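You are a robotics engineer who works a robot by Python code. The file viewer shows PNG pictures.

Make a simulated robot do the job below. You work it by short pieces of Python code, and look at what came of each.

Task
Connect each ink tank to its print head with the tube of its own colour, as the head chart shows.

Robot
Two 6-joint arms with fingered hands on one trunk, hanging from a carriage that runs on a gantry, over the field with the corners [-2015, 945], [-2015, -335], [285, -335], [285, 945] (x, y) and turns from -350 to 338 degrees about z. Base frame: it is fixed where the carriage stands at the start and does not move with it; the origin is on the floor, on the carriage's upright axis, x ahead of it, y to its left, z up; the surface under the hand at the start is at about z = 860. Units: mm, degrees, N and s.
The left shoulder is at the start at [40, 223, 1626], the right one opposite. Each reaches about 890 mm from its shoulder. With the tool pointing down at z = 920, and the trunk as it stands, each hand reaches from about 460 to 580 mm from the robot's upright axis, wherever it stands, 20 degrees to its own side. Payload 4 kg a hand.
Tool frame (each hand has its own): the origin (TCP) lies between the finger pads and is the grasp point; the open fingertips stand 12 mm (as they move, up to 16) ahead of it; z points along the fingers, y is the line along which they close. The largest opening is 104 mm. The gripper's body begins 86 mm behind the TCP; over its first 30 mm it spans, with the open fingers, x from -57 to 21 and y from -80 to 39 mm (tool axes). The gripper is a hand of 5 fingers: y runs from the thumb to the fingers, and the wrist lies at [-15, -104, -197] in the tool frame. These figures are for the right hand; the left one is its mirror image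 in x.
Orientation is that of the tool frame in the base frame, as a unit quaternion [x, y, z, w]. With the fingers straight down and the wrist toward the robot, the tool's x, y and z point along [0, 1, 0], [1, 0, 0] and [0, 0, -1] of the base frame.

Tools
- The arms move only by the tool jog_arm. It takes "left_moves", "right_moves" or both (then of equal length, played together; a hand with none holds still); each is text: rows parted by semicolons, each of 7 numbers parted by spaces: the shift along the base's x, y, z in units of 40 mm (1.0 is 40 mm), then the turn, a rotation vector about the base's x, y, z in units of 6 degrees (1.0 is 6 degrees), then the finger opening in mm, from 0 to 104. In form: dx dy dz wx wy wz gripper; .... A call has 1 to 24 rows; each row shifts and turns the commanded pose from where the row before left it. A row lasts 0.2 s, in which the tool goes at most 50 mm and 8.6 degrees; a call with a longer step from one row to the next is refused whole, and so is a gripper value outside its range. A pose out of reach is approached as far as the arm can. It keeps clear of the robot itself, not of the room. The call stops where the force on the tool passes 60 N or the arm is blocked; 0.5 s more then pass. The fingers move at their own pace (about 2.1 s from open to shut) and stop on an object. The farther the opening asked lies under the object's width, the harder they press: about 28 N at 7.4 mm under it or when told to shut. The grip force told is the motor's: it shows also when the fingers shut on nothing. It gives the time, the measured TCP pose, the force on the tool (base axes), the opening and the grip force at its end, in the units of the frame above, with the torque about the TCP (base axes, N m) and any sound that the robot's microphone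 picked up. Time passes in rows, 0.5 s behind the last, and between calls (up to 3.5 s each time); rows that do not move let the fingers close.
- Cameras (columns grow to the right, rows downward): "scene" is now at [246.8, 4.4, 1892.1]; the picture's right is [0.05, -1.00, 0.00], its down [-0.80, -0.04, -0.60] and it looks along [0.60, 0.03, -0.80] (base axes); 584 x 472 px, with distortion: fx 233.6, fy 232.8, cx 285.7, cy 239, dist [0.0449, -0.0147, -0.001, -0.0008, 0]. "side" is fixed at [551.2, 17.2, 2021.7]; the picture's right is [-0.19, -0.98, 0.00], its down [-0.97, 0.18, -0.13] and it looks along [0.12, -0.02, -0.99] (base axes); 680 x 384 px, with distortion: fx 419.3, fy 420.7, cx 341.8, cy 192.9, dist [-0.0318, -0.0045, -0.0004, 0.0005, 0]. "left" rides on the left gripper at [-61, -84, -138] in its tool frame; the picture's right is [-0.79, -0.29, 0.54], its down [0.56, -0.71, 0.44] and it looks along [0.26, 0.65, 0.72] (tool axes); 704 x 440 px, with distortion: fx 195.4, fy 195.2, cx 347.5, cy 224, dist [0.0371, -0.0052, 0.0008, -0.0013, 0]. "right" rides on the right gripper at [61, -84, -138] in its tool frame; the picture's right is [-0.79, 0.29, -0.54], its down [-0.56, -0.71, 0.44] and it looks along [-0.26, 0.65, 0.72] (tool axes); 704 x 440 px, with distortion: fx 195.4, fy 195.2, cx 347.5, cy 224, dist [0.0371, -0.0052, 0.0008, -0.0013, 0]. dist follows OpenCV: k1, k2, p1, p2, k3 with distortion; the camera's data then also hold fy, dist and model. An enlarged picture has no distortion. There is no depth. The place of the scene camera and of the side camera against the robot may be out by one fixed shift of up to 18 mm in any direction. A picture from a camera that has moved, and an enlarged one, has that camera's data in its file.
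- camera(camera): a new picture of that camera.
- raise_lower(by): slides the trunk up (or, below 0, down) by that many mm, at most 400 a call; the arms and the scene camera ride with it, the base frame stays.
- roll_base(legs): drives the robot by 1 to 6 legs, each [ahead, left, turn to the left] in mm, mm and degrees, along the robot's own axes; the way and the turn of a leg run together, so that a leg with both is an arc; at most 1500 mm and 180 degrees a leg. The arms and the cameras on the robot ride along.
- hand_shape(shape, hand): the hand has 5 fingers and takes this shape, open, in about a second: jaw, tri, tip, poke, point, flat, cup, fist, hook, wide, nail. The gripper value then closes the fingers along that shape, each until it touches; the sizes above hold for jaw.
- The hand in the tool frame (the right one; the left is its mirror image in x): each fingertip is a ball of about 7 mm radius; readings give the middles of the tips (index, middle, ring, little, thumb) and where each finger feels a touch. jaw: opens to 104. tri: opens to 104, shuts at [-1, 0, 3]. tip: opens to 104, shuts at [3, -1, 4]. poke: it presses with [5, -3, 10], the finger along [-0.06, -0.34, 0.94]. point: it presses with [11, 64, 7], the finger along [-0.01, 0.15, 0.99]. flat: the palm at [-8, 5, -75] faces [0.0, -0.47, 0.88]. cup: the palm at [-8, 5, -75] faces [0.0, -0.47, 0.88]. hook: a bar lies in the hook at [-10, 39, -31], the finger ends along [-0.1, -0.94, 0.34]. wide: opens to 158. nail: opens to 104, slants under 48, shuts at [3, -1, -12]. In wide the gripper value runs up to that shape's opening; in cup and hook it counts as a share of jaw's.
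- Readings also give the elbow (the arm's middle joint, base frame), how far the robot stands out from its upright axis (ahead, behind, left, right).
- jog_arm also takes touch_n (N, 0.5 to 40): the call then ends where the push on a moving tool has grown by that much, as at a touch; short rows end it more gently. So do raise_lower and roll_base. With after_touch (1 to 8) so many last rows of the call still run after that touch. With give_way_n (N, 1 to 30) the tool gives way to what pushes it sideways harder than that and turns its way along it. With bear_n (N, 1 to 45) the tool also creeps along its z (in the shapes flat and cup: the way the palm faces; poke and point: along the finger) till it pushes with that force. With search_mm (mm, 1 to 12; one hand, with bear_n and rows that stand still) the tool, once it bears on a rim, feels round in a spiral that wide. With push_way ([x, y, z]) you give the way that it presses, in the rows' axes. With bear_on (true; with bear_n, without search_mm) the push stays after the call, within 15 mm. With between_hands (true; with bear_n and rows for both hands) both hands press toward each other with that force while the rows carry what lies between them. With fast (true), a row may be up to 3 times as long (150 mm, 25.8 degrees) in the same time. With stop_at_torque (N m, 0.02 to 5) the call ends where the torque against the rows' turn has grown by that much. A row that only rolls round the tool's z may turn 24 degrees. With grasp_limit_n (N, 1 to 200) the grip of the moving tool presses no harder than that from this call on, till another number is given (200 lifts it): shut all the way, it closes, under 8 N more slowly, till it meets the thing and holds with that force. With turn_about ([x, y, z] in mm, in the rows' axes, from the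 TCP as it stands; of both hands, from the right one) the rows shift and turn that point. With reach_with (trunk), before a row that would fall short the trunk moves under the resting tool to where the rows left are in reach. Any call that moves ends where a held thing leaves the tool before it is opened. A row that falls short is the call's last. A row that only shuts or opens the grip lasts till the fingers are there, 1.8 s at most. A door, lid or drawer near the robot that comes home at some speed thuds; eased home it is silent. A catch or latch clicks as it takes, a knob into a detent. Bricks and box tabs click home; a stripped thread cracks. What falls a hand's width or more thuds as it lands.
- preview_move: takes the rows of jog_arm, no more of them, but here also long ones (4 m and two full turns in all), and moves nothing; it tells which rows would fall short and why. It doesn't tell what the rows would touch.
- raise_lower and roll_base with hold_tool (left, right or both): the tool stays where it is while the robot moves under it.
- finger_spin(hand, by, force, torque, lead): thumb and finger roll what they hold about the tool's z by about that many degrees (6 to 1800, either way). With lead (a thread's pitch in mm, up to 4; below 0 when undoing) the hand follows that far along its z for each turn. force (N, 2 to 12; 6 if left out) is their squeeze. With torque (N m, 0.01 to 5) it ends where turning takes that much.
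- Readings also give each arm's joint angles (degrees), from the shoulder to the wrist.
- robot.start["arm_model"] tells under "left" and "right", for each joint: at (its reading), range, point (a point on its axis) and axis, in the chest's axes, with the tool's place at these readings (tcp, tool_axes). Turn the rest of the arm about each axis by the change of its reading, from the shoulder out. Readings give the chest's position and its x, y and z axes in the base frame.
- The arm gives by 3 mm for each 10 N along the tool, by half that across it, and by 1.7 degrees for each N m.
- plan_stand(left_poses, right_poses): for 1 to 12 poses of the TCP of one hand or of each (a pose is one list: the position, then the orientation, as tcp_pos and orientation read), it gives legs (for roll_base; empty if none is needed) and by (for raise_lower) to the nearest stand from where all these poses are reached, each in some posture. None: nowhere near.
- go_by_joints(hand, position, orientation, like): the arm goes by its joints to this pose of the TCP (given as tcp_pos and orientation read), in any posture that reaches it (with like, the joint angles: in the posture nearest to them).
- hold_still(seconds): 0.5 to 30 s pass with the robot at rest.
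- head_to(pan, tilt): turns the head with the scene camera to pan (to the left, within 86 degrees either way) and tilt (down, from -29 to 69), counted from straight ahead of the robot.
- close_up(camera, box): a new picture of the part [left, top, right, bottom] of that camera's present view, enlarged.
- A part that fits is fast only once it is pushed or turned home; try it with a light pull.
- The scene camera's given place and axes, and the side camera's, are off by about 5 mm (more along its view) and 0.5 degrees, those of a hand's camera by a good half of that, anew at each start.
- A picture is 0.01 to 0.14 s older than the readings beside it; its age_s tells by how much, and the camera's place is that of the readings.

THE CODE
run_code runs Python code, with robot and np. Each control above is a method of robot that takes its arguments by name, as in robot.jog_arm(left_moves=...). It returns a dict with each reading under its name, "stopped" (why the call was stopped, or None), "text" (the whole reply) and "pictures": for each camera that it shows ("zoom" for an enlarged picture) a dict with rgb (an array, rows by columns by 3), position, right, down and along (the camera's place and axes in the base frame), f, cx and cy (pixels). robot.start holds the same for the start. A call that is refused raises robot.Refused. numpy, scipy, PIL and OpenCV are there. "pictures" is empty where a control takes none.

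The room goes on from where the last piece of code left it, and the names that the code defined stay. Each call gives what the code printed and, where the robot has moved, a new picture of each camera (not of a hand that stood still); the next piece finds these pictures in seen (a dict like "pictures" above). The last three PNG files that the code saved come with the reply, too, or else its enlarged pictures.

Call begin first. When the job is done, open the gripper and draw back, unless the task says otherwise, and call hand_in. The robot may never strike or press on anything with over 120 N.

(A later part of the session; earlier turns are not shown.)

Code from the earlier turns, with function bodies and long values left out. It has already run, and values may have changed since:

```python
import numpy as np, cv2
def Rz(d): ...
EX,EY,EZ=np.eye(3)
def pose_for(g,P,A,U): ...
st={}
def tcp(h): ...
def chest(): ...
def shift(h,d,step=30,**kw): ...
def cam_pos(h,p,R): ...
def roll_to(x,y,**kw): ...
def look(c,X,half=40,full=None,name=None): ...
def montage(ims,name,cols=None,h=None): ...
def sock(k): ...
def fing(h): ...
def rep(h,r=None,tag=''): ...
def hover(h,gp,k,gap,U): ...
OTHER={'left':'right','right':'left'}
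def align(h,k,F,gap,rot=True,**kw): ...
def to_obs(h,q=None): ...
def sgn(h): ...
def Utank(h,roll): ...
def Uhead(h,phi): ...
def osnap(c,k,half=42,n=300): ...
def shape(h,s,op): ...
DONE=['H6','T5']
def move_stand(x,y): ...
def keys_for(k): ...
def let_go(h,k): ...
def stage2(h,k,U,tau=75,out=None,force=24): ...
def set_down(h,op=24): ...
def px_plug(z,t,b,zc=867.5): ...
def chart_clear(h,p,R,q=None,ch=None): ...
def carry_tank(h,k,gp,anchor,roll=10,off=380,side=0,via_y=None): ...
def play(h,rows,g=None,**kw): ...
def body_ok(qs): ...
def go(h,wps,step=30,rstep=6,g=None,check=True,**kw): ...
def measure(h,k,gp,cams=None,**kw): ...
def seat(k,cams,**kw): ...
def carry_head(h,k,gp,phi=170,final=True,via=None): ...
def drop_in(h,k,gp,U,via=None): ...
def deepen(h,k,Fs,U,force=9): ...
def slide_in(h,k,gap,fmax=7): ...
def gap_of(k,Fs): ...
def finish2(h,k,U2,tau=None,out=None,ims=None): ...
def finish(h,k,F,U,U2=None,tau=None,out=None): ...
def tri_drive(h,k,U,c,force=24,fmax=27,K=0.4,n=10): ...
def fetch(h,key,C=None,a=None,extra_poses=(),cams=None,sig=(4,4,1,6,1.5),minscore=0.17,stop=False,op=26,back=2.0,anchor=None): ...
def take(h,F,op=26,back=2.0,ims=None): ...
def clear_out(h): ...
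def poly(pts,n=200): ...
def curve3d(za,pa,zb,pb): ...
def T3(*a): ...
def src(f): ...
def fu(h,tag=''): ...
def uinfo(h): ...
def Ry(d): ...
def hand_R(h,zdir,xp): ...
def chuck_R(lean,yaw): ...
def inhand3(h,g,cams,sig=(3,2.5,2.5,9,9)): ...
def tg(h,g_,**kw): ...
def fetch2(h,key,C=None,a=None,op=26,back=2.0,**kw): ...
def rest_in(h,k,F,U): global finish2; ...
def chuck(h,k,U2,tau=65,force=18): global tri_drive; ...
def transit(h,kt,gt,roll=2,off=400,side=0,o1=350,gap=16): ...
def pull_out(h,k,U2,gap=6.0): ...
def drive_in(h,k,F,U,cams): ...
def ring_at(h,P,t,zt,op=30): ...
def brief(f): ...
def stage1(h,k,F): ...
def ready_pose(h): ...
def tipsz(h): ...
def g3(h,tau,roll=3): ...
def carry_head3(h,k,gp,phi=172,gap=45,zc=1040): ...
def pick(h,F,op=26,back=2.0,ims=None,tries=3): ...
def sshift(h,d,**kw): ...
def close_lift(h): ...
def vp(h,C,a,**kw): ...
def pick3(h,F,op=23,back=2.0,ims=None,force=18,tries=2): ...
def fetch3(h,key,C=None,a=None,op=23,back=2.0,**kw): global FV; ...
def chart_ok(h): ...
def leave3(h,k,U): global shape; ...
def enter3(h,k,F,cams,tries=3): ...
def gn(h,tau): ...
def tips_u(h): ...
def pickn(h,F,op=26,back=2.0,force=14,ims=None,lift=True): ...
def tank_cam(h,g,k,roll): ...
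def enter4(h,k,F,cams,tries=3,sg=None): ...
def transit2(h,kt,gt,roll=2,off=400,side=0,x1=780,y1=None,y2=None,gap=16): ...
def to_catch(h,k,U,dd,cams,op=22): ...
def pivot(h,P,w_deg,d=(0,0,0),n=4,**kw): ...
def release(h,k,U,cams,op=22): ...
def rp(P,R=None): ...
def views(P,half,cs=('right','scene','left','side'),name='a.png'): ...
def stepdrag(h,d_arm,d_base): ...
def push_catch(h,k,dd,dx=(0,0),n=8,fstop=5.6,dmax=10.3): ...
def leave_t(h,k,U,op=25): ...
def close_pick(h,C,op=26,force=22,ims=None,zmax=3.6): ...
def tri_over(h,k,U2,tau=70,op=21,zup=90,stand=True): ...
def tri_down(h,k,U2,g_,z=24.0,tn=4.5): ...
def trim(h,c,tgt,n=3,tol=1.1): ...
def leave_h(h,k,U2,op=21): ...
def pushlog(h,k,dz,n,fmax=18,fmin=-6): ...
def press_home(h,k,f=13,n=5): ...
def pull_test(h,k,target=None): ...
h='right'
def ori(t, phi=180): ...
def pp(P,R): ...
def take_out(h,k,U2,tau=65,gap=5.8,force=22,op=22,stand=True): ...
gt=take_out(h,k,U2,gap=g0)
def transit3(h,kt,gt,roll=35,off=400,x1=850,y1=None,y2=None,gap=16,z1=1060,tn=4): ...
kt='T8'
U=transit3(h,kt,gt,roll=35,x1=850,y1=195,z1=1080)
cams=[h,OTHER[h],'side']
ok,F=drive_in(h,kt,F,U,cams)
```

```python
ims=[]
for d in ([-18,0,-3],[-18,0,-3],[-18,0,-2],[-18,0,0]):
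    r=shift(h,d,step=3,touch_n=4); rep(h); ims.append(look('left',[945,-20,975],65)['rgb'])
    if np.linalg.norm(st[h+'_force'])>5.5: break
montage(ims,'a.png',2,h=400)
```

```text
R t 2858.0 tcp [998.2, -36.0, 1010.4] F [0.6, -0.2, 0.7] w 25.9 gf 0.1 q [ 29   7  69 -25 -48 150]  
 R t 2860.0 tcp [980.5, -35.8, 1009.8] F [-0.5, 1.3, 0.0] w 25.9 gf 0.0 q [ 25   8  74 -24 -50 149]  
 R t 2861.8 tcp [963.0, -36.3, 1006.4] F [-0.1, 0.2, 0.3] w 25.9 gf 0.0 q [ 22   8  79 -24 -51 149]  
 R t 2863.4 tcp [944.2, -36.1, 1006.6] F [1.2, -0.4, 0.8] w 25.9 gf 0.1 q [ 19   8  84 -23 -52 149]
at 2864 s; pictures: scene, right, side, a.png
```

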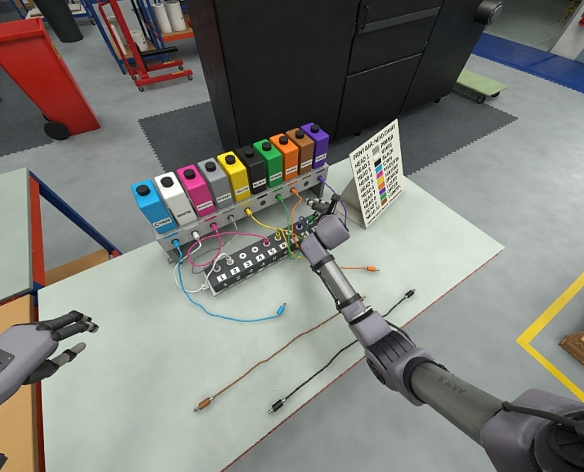

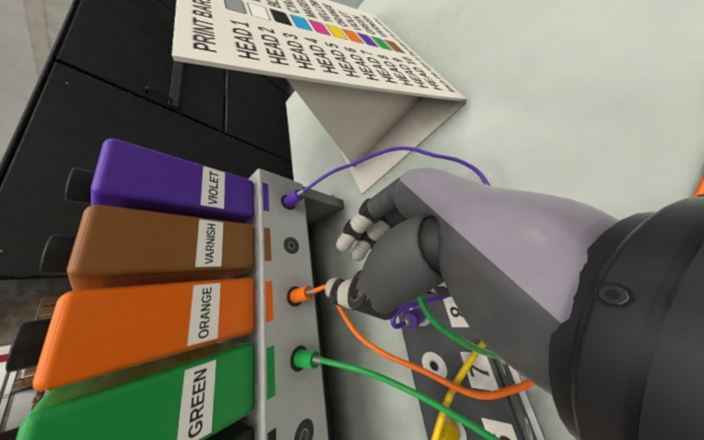

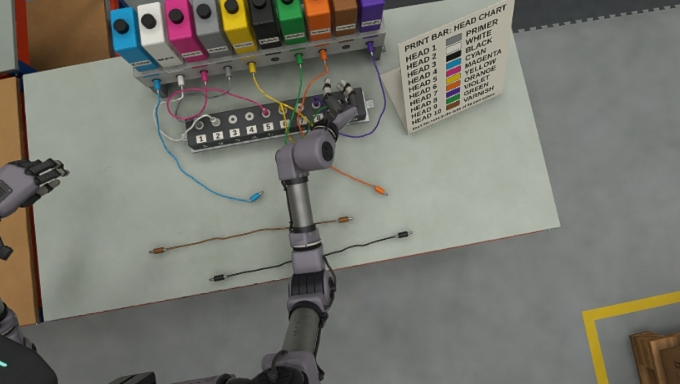

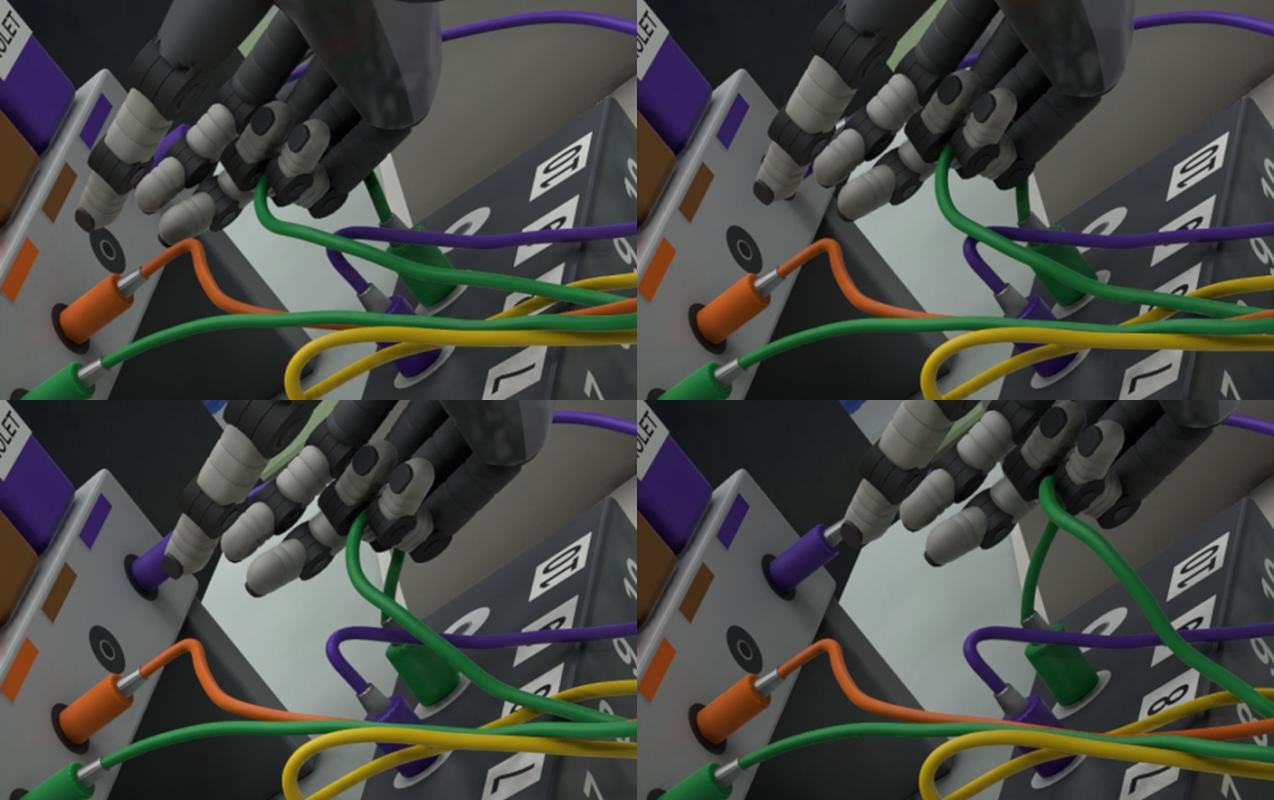

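```python
ims=[]
for d in ([-12,0,0],[-12,0,0],[-12,0,0],[-12,0,0]):
    r=shift(h,d,step=3,touch_n=4); rep(h); ims.append(look('left',[905,-20,975],65)['rgb'])
    if np.linalg.norm(st[h+'_force'])>5: break
montage(ims,'a.png',2,h=400)
```

```text
R t 2864.7 tcp [931.0, -36.7, 1005.5] F [0.8, 0.8, -0.1] w 25.9 gf 0.0 q [ 17   9  86 -23 -53 149]  
 R t 2865.9 tcp [919.6, -36.0, 1006.3] F [0.4, -0.1, 0.1] w 25.9 gf 0.0 q [ 15   9  89 -22 -54 149]  
 R t 2867.2 tcp [906.9, -35.6, 1005.8] F [0.5, -0.4, -0.8] w 25.9 gf 0.0 q [ 12  10  92 -22 -55 149]  
 R t 2868.5 tcp [894.9, -35.1, 1006.0] F [0.0, -0.1, -0.2] w 25.9 gf 0.0 q [ 10  10  95 -22 -56 149]
at 2869 s; pictures: scene, right, side, a.png
```

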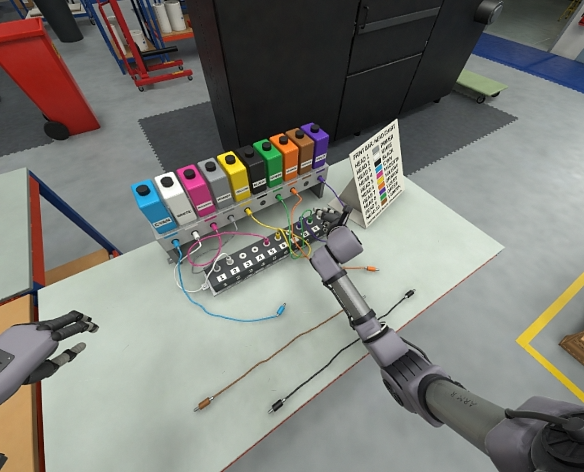

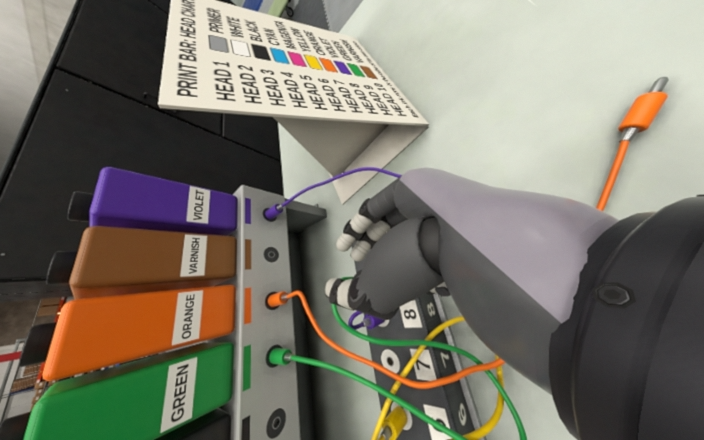

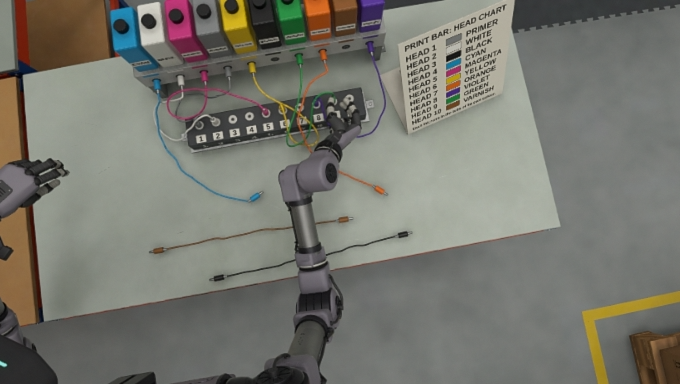

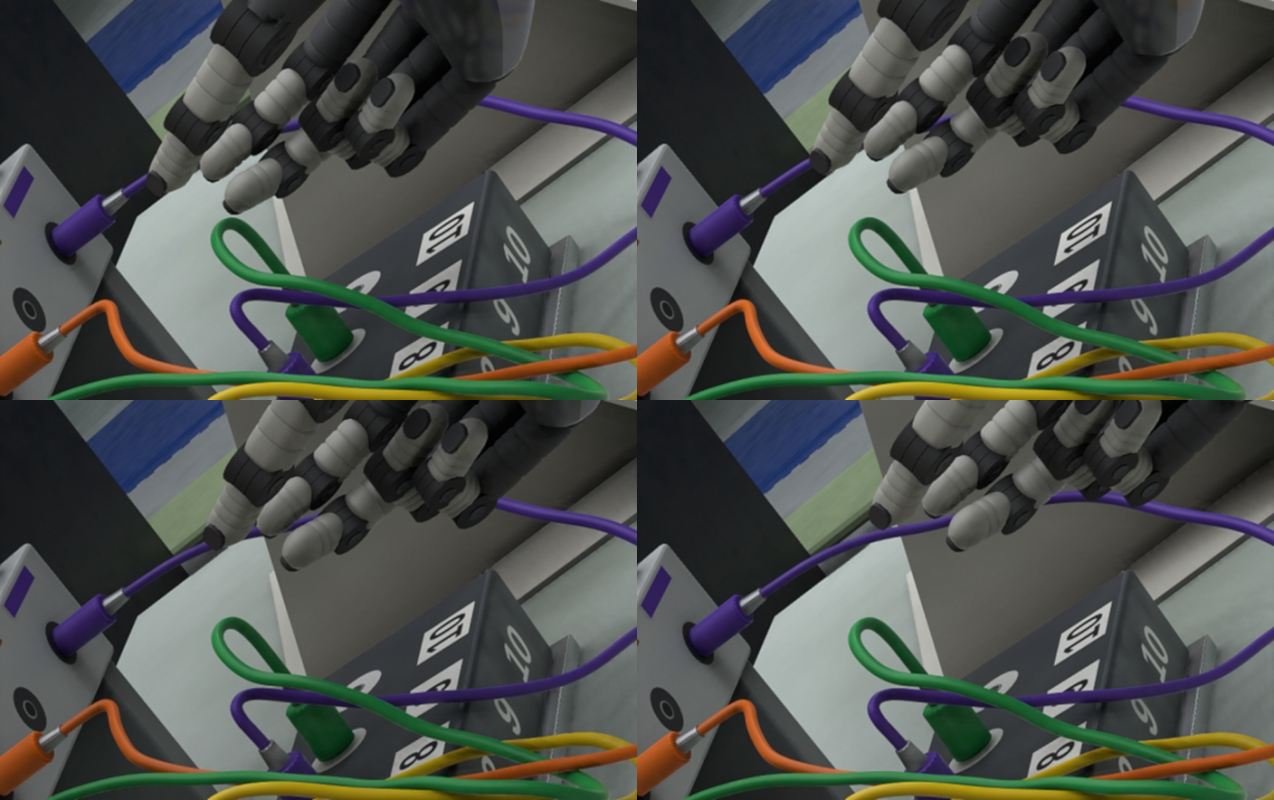

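```python
shift(h,[0,20,70],step=10); clear_out(h); to_obs(h)
ims=[]
for kk in ('H9','H8','T8','T7'):
    Fs=seat(kk,['right','left','scene']); ims+=Fs['ims']
montage(ims,'a.png',6,h=220)
z1=look('side',[840,0,900],220,name='b.png')
```

```text
obs R t 2875.2 tcp [793.1, 144.6, 1084.9] F [0.3, 0.0, 0.0] w 25.9 gf 0.1 q [ 14  22 125  42 -90  49]  
obs R t 2878.9 tcp [801.2, 147.5, 1118.5] F [-0.3, 0.0, 0.2] w 25.9 gf 0.1 q [ 14  33 126  67 -71 -27]  
H9 shoulder gap 0.9 lat [ 0.26 -1.06  0.  ] axis [ 0.06 -0.06 -1.  ] [0.0, 0.27, 0.01]
H8 shoulder gap 1.2 lat [-0.94  2.97  0.  ] axis [-0.04  0.06 -1.  ] [0.21, 0.21, 0.05]
T8 shoulder gap 0.1 lat [0.   0.01 0.38] axis [1.   0.04 0.01] [0.48, 0.39, 0.42]
T7 shoulder gap 0.1 lat [0.   0.02 0.05] axis [ 1.   -0.01  0.  ] [0.46, 0.37, 0.38]
at 2879 s; pictures: scene, right, side, a.png, b.png
```

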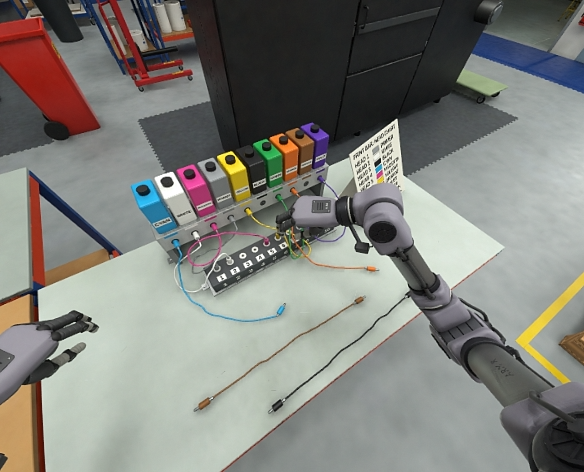

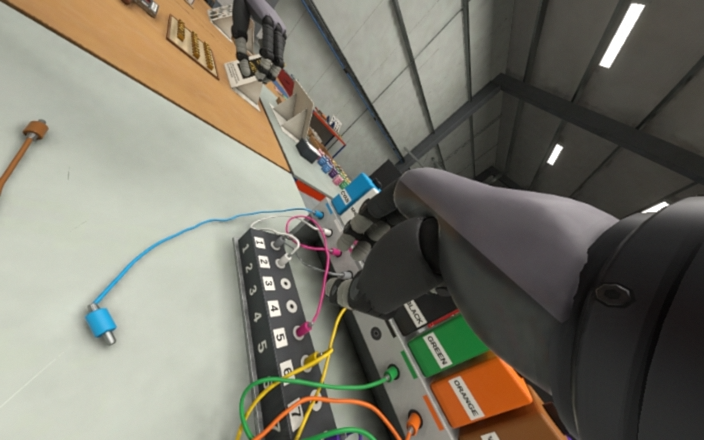

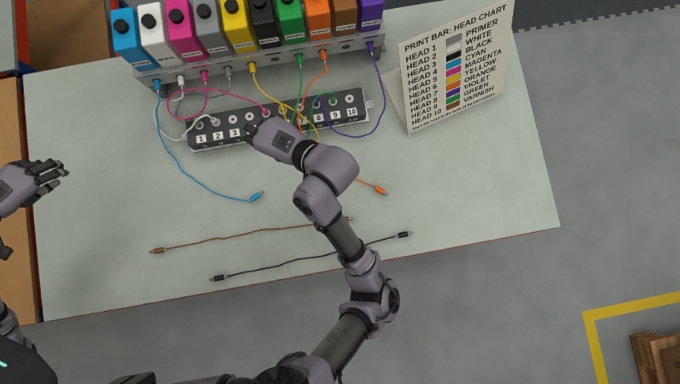

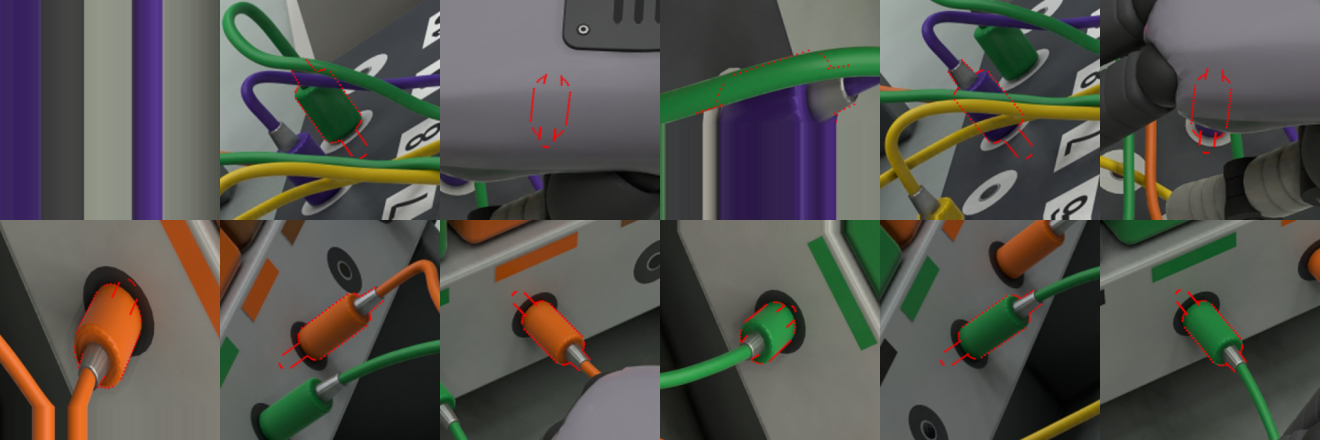

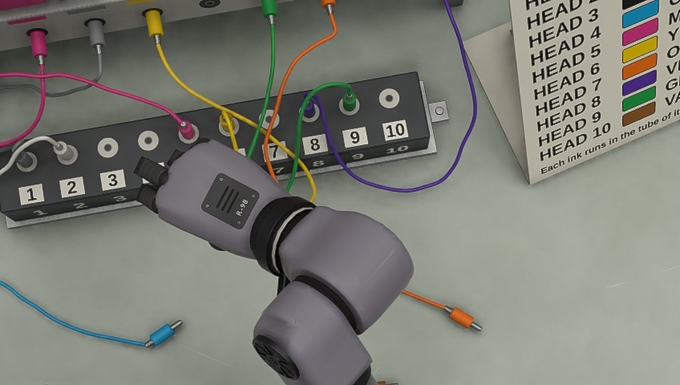

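```python
C,a=px_plug(z1,(481,329),(446,309)); print(C,a)
h='left'
shape(h,'nail',26)
FV=None
FV=fetch(h,'orangeR',C=C,a=a,stop=True,op=26)[0]
print(FV['C'],FV['a'],FV['score']); rep(h)
assert min(FV['score'])>0.17 and abs(FV['C'][2]-867.5)<2.5
ims=[]
for kk in ('H9','H8'):
    Fs=seat(kk,['left','scene']); ims+=Fs['ims']
montage(ims,'b.png',4,h=300); montage(FV['ims'],'a.png',3,h=300)
```

```text
[ 677.21 -110.97  867.5 ] [-0.65 -0.76  0.  ]
stand 1.2 280 -308 [[-4, 14, 109, 50, -82, -10], [3, 25, 114, 60, -87, 0], [8, 32, 123, 68, -92, 13]]
obs L t 2887.6 tcp [791.7, 614.9, 1085.3] F [0.5, 0.1, 0.6] w 25.8 gf 0.0 q [ 13  24 126  44 -88  51]  
rolled [282.8, -309.4, 1344.2] [284.9, -308.5, 0.6] None []
plug [ 678.23 -110.04  866.48] dir -131.9 pitch -0.2 score [0.61, 0.49] off [0.17 0.15]
STOPPED after view
[ 678.23 -110.04  866.48] [-0.67 -0.74 -0.  ] [0.61, 0.49]
 L t 2894.2 tcp [708.2, -75.8, 940.2] F [-0.2, 0.0, 0.6] w 25.8 gf 0.1 q [  3  24 114  60 -88   0]  
H9 shoulder gap 0.4 lat [ 0.07 -0.03  0.  ] axis [ 0.03  0.01 -1.  ] [0.29, 0.44]
H8 shoulder gap 0.4 lat [0.11 0.04 0.  ] axis [ 0.01 -0.03 -1.  ] [0.13, 0.41]
at 2894 s; pictures: scene, right, left, side, b.png, a.png
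```

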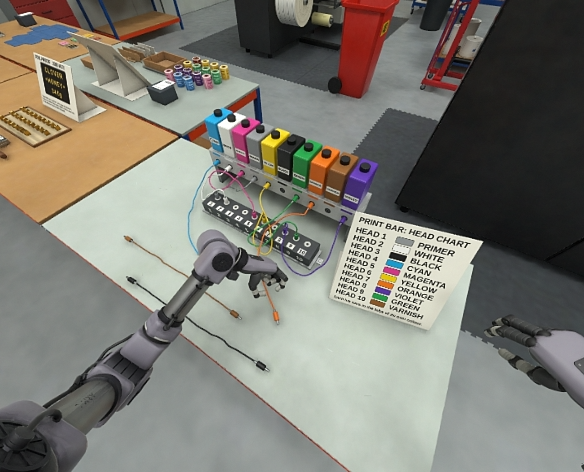

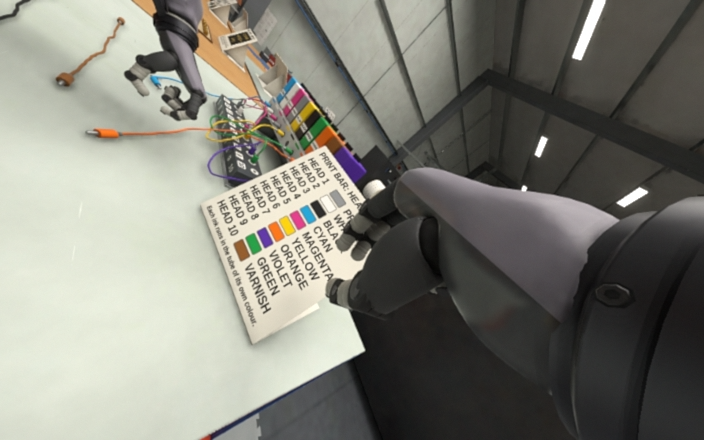

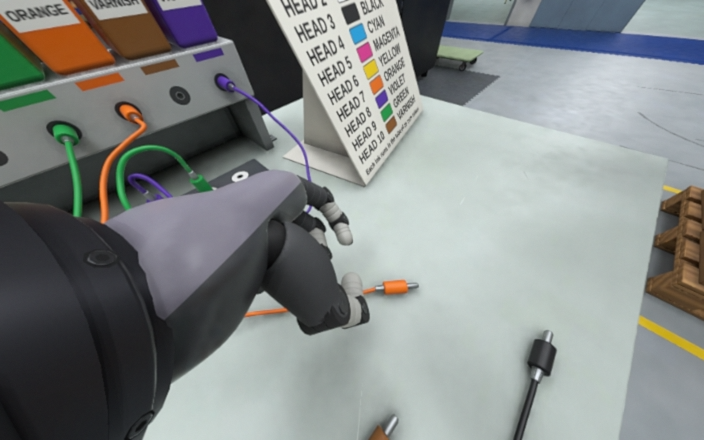

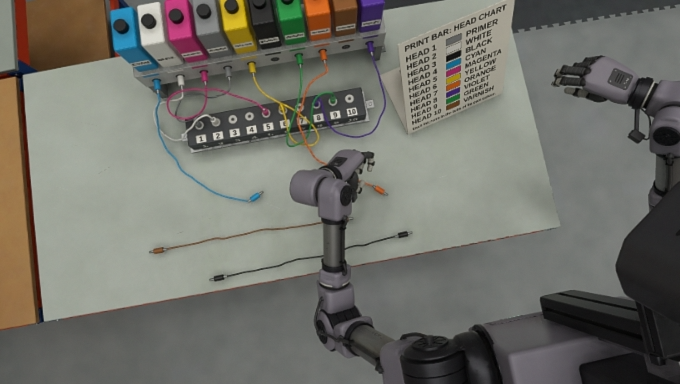

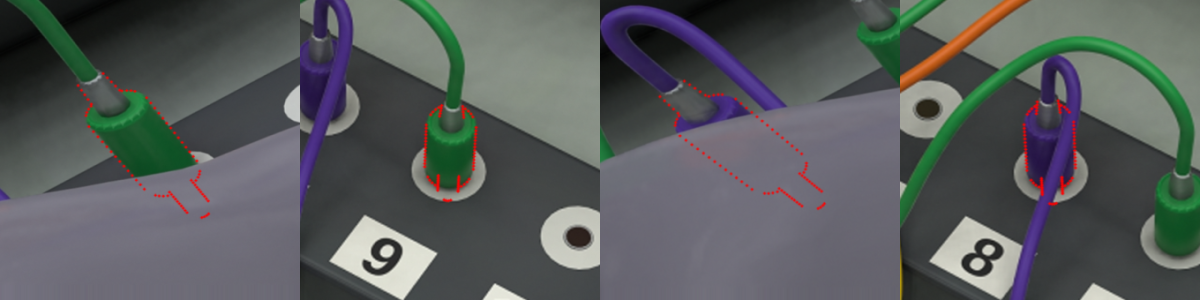

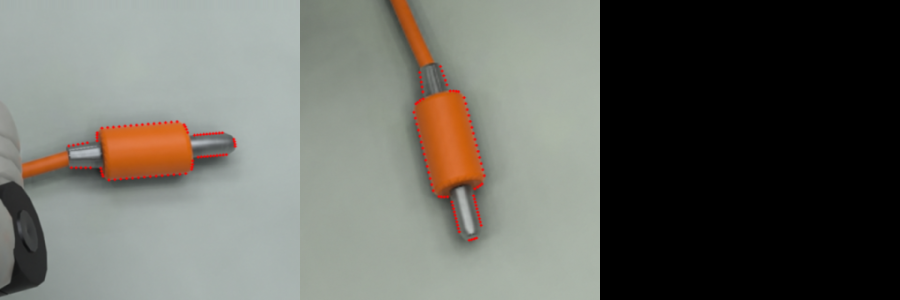

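```python
gp,ims=pickn(h,FV,op=26,ims=FV['ims'],force=24); fing(h)
assert gp is not None and st[h+'_grip_width']>6
a0=tcp(h)[1]@gp[1]
r=go(h,[pp([690,-95,960],ori(0.0,162)),pp([700,-30,1100],ori(0.4,162)),pp([715,20,1170],ori(0.8,162))],step=12,rstep=4); rep(h); fing(h)
z1=look('side',[880,50,950],220,name='b.png')
```

```text
down L t 2898.5 tcp [679.1, -110.9, 856.3] F [-0.5, -0.2, 1.6] w 26.2 gf 0.1 q [ -3  14 109  51 -84 -11] touch row 10 
  pinch-C [1.04 0.25 2.77]
  w 26.2 gf 0.1 idx [-8.4, 19.0, -12.1] thumb [-1.5, -21.0, -12.9] touch [None, [4.1, -14.6, -6.4]] []
  tips z idx 869.2 mid 892.8 th 869.7 F [-0.8, -0.1, 3.6] touch [False, False, False, False, True] w 26.3 gf 0.1
  tips z idx 869.1 mid 899.7 th 869.9 F [0.0, 1.2, 4.1] touch [True, False, False, False, True] w 10.6 gf 5.1
  w 8.0 gf 10.7 idx [-7.4, 8.2, -12.2] thumb [-0.3, -15.4, -13.7] touch [[-5.4, 2.6, -12.0], [-0.1, -10.4, -12.2]] []
inhand dC(a,lat,u) [ 4.31 -2.29 -1.05] yaw,pitch [-1.36  4.09] score [0.47, 0.41] off [-0.66 -1.12]
  plug beyond tips 1.5
  w 8.0 gf 10.7 idx [-7.4, 8.2, -12.2] thumb [-0.3, -15.4, -13.7] touch [[-5.4, 2.6, -12.0], [-0.1, -10.4, -12.2]] []
[[ -2.  15. 113.  52. -86.  -8.]
 [ -1.  17. 117.  52. -88.  -4.]
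 [  1.  20. 121.  53. -91.  -0.]
 [  1.  24. 127.  53. -90.  -1.]
 [  0.  29. 132.  53. -87.  -2.]
 [ -0.  35. 137.  53. -83.  -2.]
 [ -2.  44. 141.  53. -76.  -1.]
 [ -6.  57. 144.  51. -64.   1.]
 [-11.  66. 144.  45. -53.   0.]
 [-13.  65. 144.  43. -48. -10.]
 [-26.  80. 144.  14. -40.  14.]]
Traceback (most recent call last):
  File "code305", line 4, in <module>
    r=go(h,[pp([690,-95,960],ori(0.0,162)),pp([700,-30,1100],ori(0.4,162)),pp([715,20,1170],ori(0.8,162))],step=12,rstep=4); rep(h); fing(h)
RuntimeError: path not reachable e=160.9
at 2904 s; pictures: scene, left, side, a.png
```

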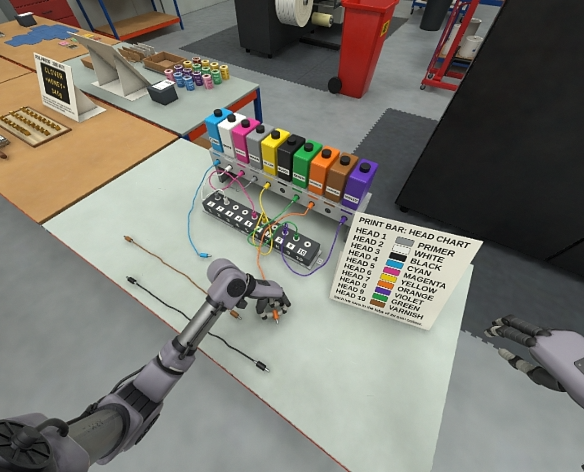

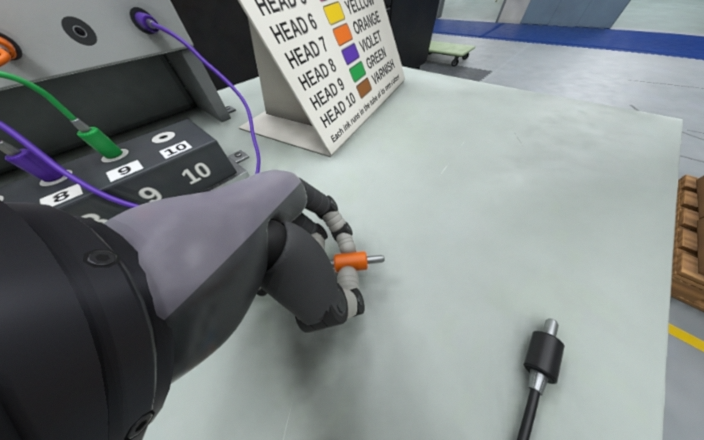

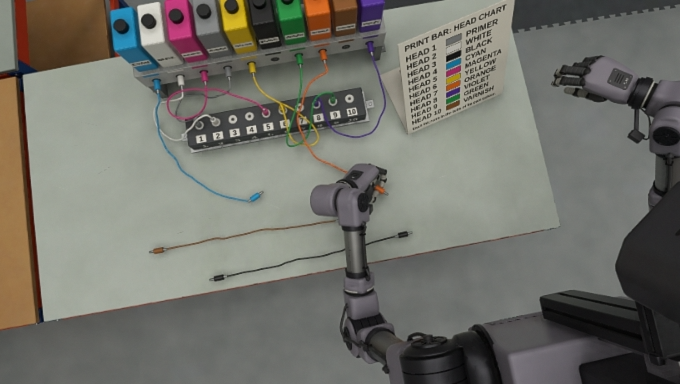

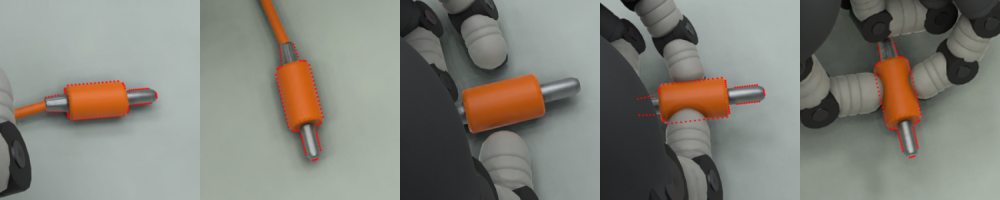

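```python
roll_to(140,-290,hold_tool=h); rep(h)
r=go(h,[pp([690,-90,960],ori(0.0,162)),pp([700,-30,1100],ori(0.4,162)),pp([715,10,1170],ori(0.8,162))],step=12,rstep=4); rep(h); fing(h)
z1=look('side',[880,50,950],220,name='b.png')
```

```text
rolled [140.7, -290.8, 1343.9] [138.1, -288.5, 0.1] None []
 L t 2907.6 tcp [680.3, -115.5, 872.2] F [-0.3, -1.3, -0.7] w 7.5 gf 10.8 q [ 23   6  81  44 -85 -17]  
 L t 2914.7 tcp [726.6, 15.3, 1170.0] F [0.0, 0.2, -0.3] w 8.1 gf 10.9 q [ 20  24 125  37 -74 -47]  
  w 8.1 gf 10.9 idx [-7.4, 8.2, -12.2] thumb [-1.1, -14.8, -13.2] touch [[-4.6, 4.3, -10.8], [-1.0, -10.0, -11.6]] []
at 2916 s; pictures: scene, right, left, side, b.png
```

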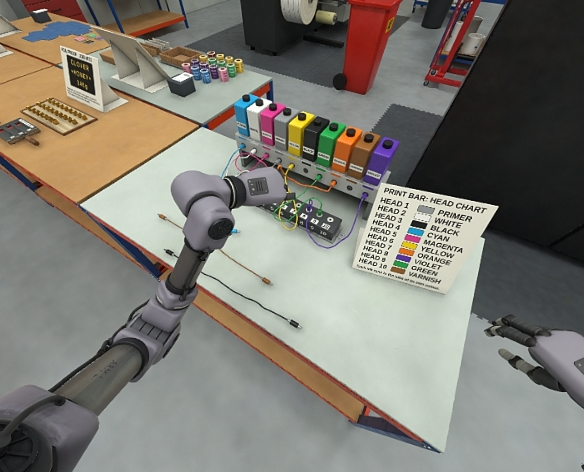

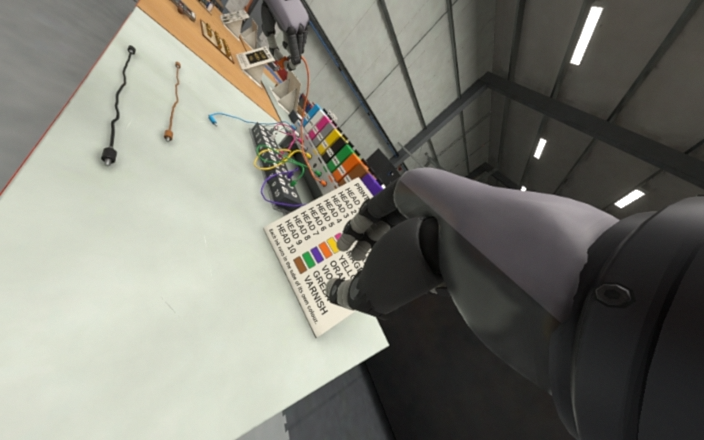

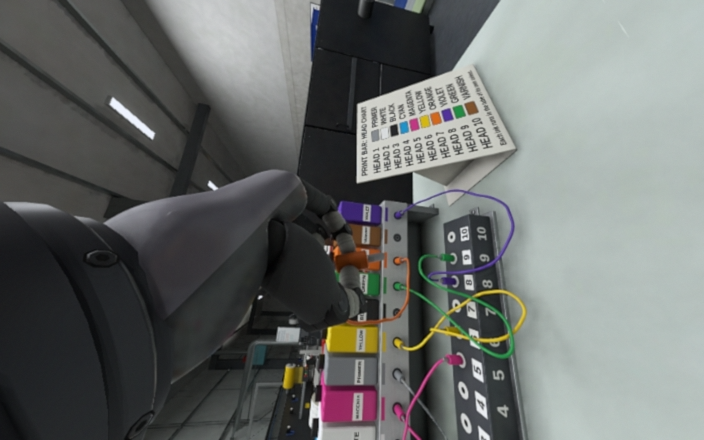

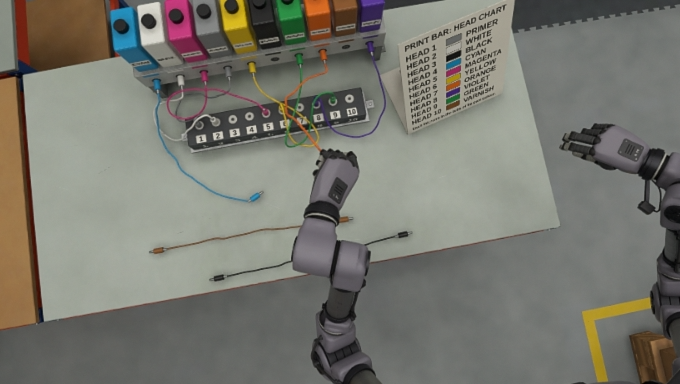

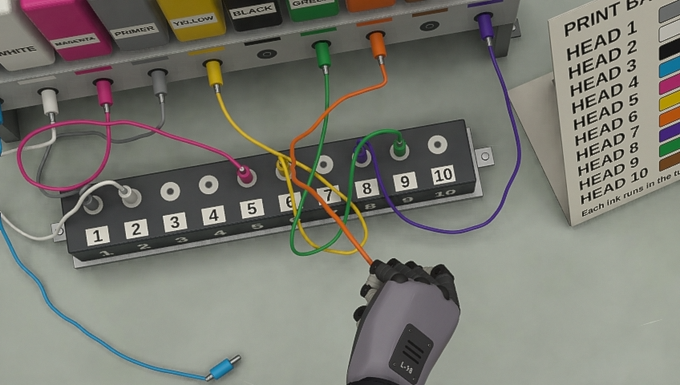

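```python
k='H3'; U=Uhead(h,162); cams=[h,OTHER[h]]
move_stand(280,-70); fing(h)
r=go(h,[pose_for(gp,[890,255,1080],-EZ,U),hover(h,gp,k,60,U)],step=12,rstep=4); rep(h)
r=go(h,[hover(h,gp,k,26,U)],step=4,touch_n=2.5); rep(h,tag='hover'); fing(h)
F=measure(h,k,gp,cams=cams,sig=(2,1.5,1.5,3.0,9)); montage(F['ims'],'a.png',3,h=360)
z1=look('side',[930,120,950],180,name='b.png')
```

```text
rolled [280.1, -70.3, 1344.1] [279.0, -72.5, 0.2] None []
  w 8.1 gf 10.5 idx [-7.4, 8.2, -12.2] thumb [-1.1, -14.8, -13.2] touch [[-5.1, 4.3, -11.3], [-1.4, -9.5, -12.3]] []
 L t 2922.0 tcp [946.7, 252.5, 1003.1] F [0.1, -0.2, -0.1] w 8.0 gf 10.8 q [ 14  16  96  50 -38 -94]  
hover L t 2924.2 tcp [945.4, 247.8, 970.4] F [0.1, -0.1, 0.3] w 8.0 gf 10.2 q [  14   16   92   55  -35 -101]  
  w 8.0 gf 10.2 idx [-7.4, 8.2, -12.2] thumb [-0.4, -14.8, -13.5] touch [[-4.4, 4.3, -10.5], [-0.4, -10.4, -12.0]] []
[('left', [-0.6, 0.4, 1.1], ['H3', 'H4', 'H7']), ('right', [1.3, -0.9, -0.9], ['H3', 'H4', 'H7'])]
meas lat [ 1.11 -2.2   0.  ] gap 27.9 axis [-0.02 -0.02 -1.  ] ang 1.6 score [0.45, 0.36] | inhand [ 4.2  -1.84 -3.71] [-0.79  5.58]
at 2924 s; pictures: scene, right, left, side, a.png, b.png
```

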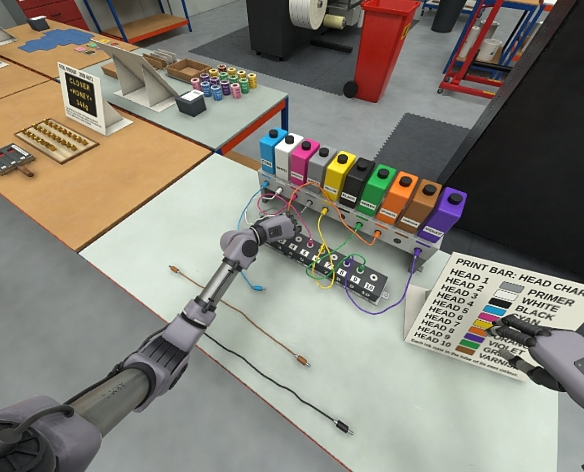

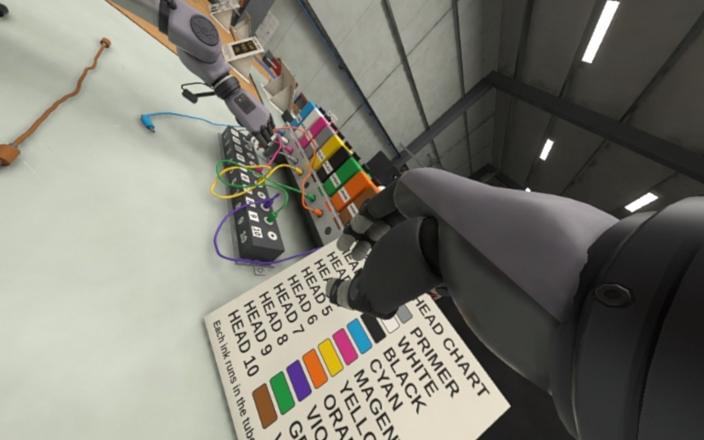

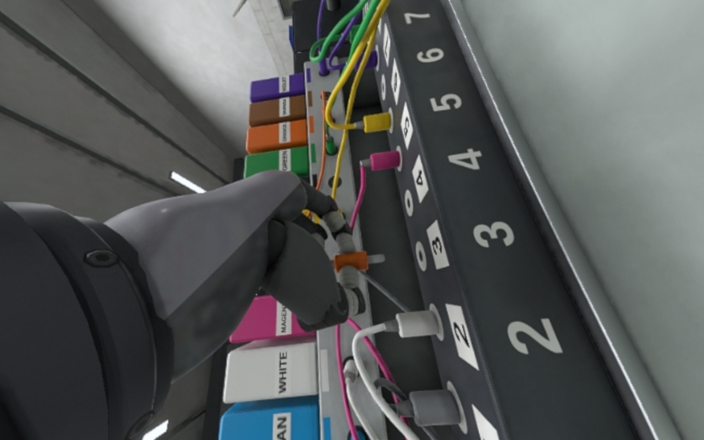

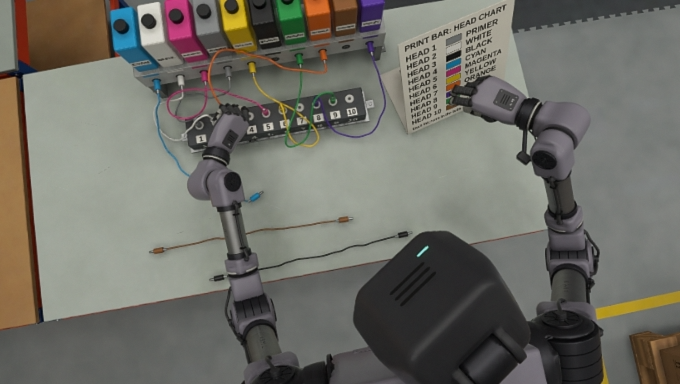

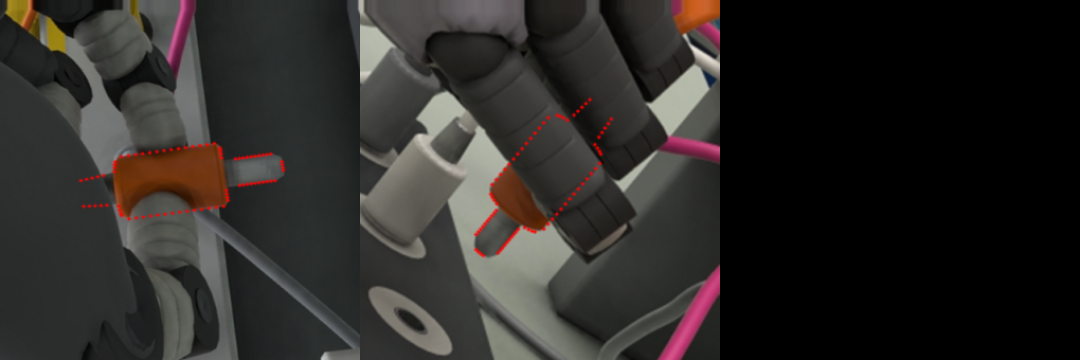

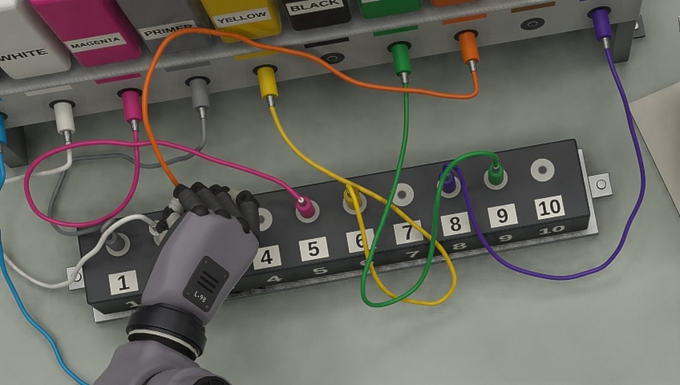

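```python
F,dd=enter4(h,k,F,cams,sg=(1.5,1.0,1.0,1.5,3)); print(dd); fing(h); print(cam_pos(h,*tcp(h)))
tg(h,0,grasp_limit_n=15)
d=push_catch(h,k,dd-0.5,n=9); fing(h)
montage([osnap(h,k),osnap(OTHER[h],k)],'b.png',2,h=300)
assert d>7.3
Fs=release(h,k,U,cams,op=21)
g0=float((Fs['C']-sock(k))[2]-13); print(g0)
```

```text
[('left', [0.7, -0.5, 0.4], ['H3', 'H4', 'H7']), ('right', [1.1, -0.8, -1.0], ['H3', 'H4', 'H7'])]
meas lat [ 0.76 -0.48  0.  ] gap 9.9 axis [ 0.02 -0.01 -1.  ] ang 1.1 score [0.39, 0.18] | inhand [ 4.16 -1.72 -2.58] [-0.33  4.65]
[('left', [1.2, 0.8, -0.3], ['H3', 'H4', 'H7']), ('right', [1.2, -0.8, -1.0], ['H3', 'H4', 'H7'])]
meas lat [-0.54  0.88  0.  ] gap 3.9 axis [-0.01  0.   -1.  ] ang 0.5 score [0.39, 0.18] | inhand [ 3.66 -1.55 -1.76] [-0.51  5.56]
[('left', [0.8, 1.3, 1.0], ['H3', 'H4']), ('right', [1.2, -0.8, -1.0], ['H3', 'H4', 'H7'])]
meas lat [-0.35  0.19  0.  ] gap 3.7 axis [-0.01  0.01 -1.  ] ang 0.6 score [0.36, 0.18] | inhand [ 4.9  -0.44 -2.  ] [-0.7   5.43]
entry 2.3 L t 2929.4 tcp [943.9, 249.5, 941.3] F [-0.1, 0.9, -0.3] w 7.0 gf 10.4 q [  13   16   88   61  -32 -110] touch row 10 
[('left', [0.3, 1.1, -0.2], ['H3', 'H4']), ('right', [1.2, -0.9, -1.1], ['H3', 'H4', 'H7'])]
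meas lat [-0.19 -0.1   0.  ] gap -2.3 axis [-0. -0. -1.] ang 0.2 score [0.36, 0.17] | inhand [ 3.59 -1.5  -2.31] [0.01 5.7 ]
2.303913683648659
  w 7.0 gf 10.4 idx [-7.0, 9.0, -10.7] thumb [-1.1, -14.1, -12.6] touch [[-4.2, 4.0, -9.6], [-3.2, -9.9, -9.6]] []
[773.5  273.38 926.62]
  d 3.1 [943.2 248.9 940.2] [-0.7, 2.0, -0.2] [-39. -19.   0.] 6.9 7.2
  d 3.5 [943.4 249.4 939.8] [0.8, 1.6, 0.5] [-67.  38.   0.] 7.2 7.2
  d 4.3 [944.3 248.6 939. ] [-0.5, 0.5, 2.4] [  4. -20.   0.] 13.5 7.2
  d 4.8 [944.4 249.  938.5] [-0.2, 1.2, 2.6] [-15.  -4.   0.] 14.7 7.4
  d 5.8 [944.7 249.7 937.5] [-0.1, 0.2, 3.9] [25.  4.  0.] 15.5 7.4
  d 8.4 [942.3 249.  934.9] [-0.1, -0.5, 2.7] [  1. -16.   0.] 15.0 7.3
  d 8.4 [943.7 251.  934.9] [-0.2, -0.5, 3.0] [-24.   5.   0.] 15.0 7.3
  d 8.8 [943.9 251.2 934.5] [-0.1, 1.4, 3.8] [-7. -1.  0.] 15.0 7.3
  d 9.7 [943.9 249.9 933.6] [0.1, 0.5, 6.4] [-9.  6.  0.] 14.7 7.3
  w 7.3 gf 14.7 idx [-6.9, 8.3, -11.9] thumb [0.6, -14.3, -13.5] touch [[-3.4, 3.9, -9.5], [-2.4, -10.2, -8.0]] []
open L t 2941.1 tcp [943.7, 249.7, 934.3] F [0.8, 0.2, 0.4] w 21.6 gf 0.0 q [  13   16   87   63  -31 -112]  
 L t 2942.4 tcp [937.9, 247.3, 944.6] F [0.3, 0.4, 0.8] w 21.7 gf 0.1 q [  12   15   90   60  -32 -109]  
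 L t 2944.2 tcp [923.6, 242.3, 956.7] F [0.5, -0.9, 0.0] w 21.7 gf 0.1 q [   9   16   95   55  -33 -104]  
H3 shoulder gap 5.4 lat [-0.6 -0.1  0. ] axis [-0.09  0.01 -1.  ] [0.45, 0.2]
5.352915080418256
at 2944 s; pictures: scene, left, side, b.png, a.png
```

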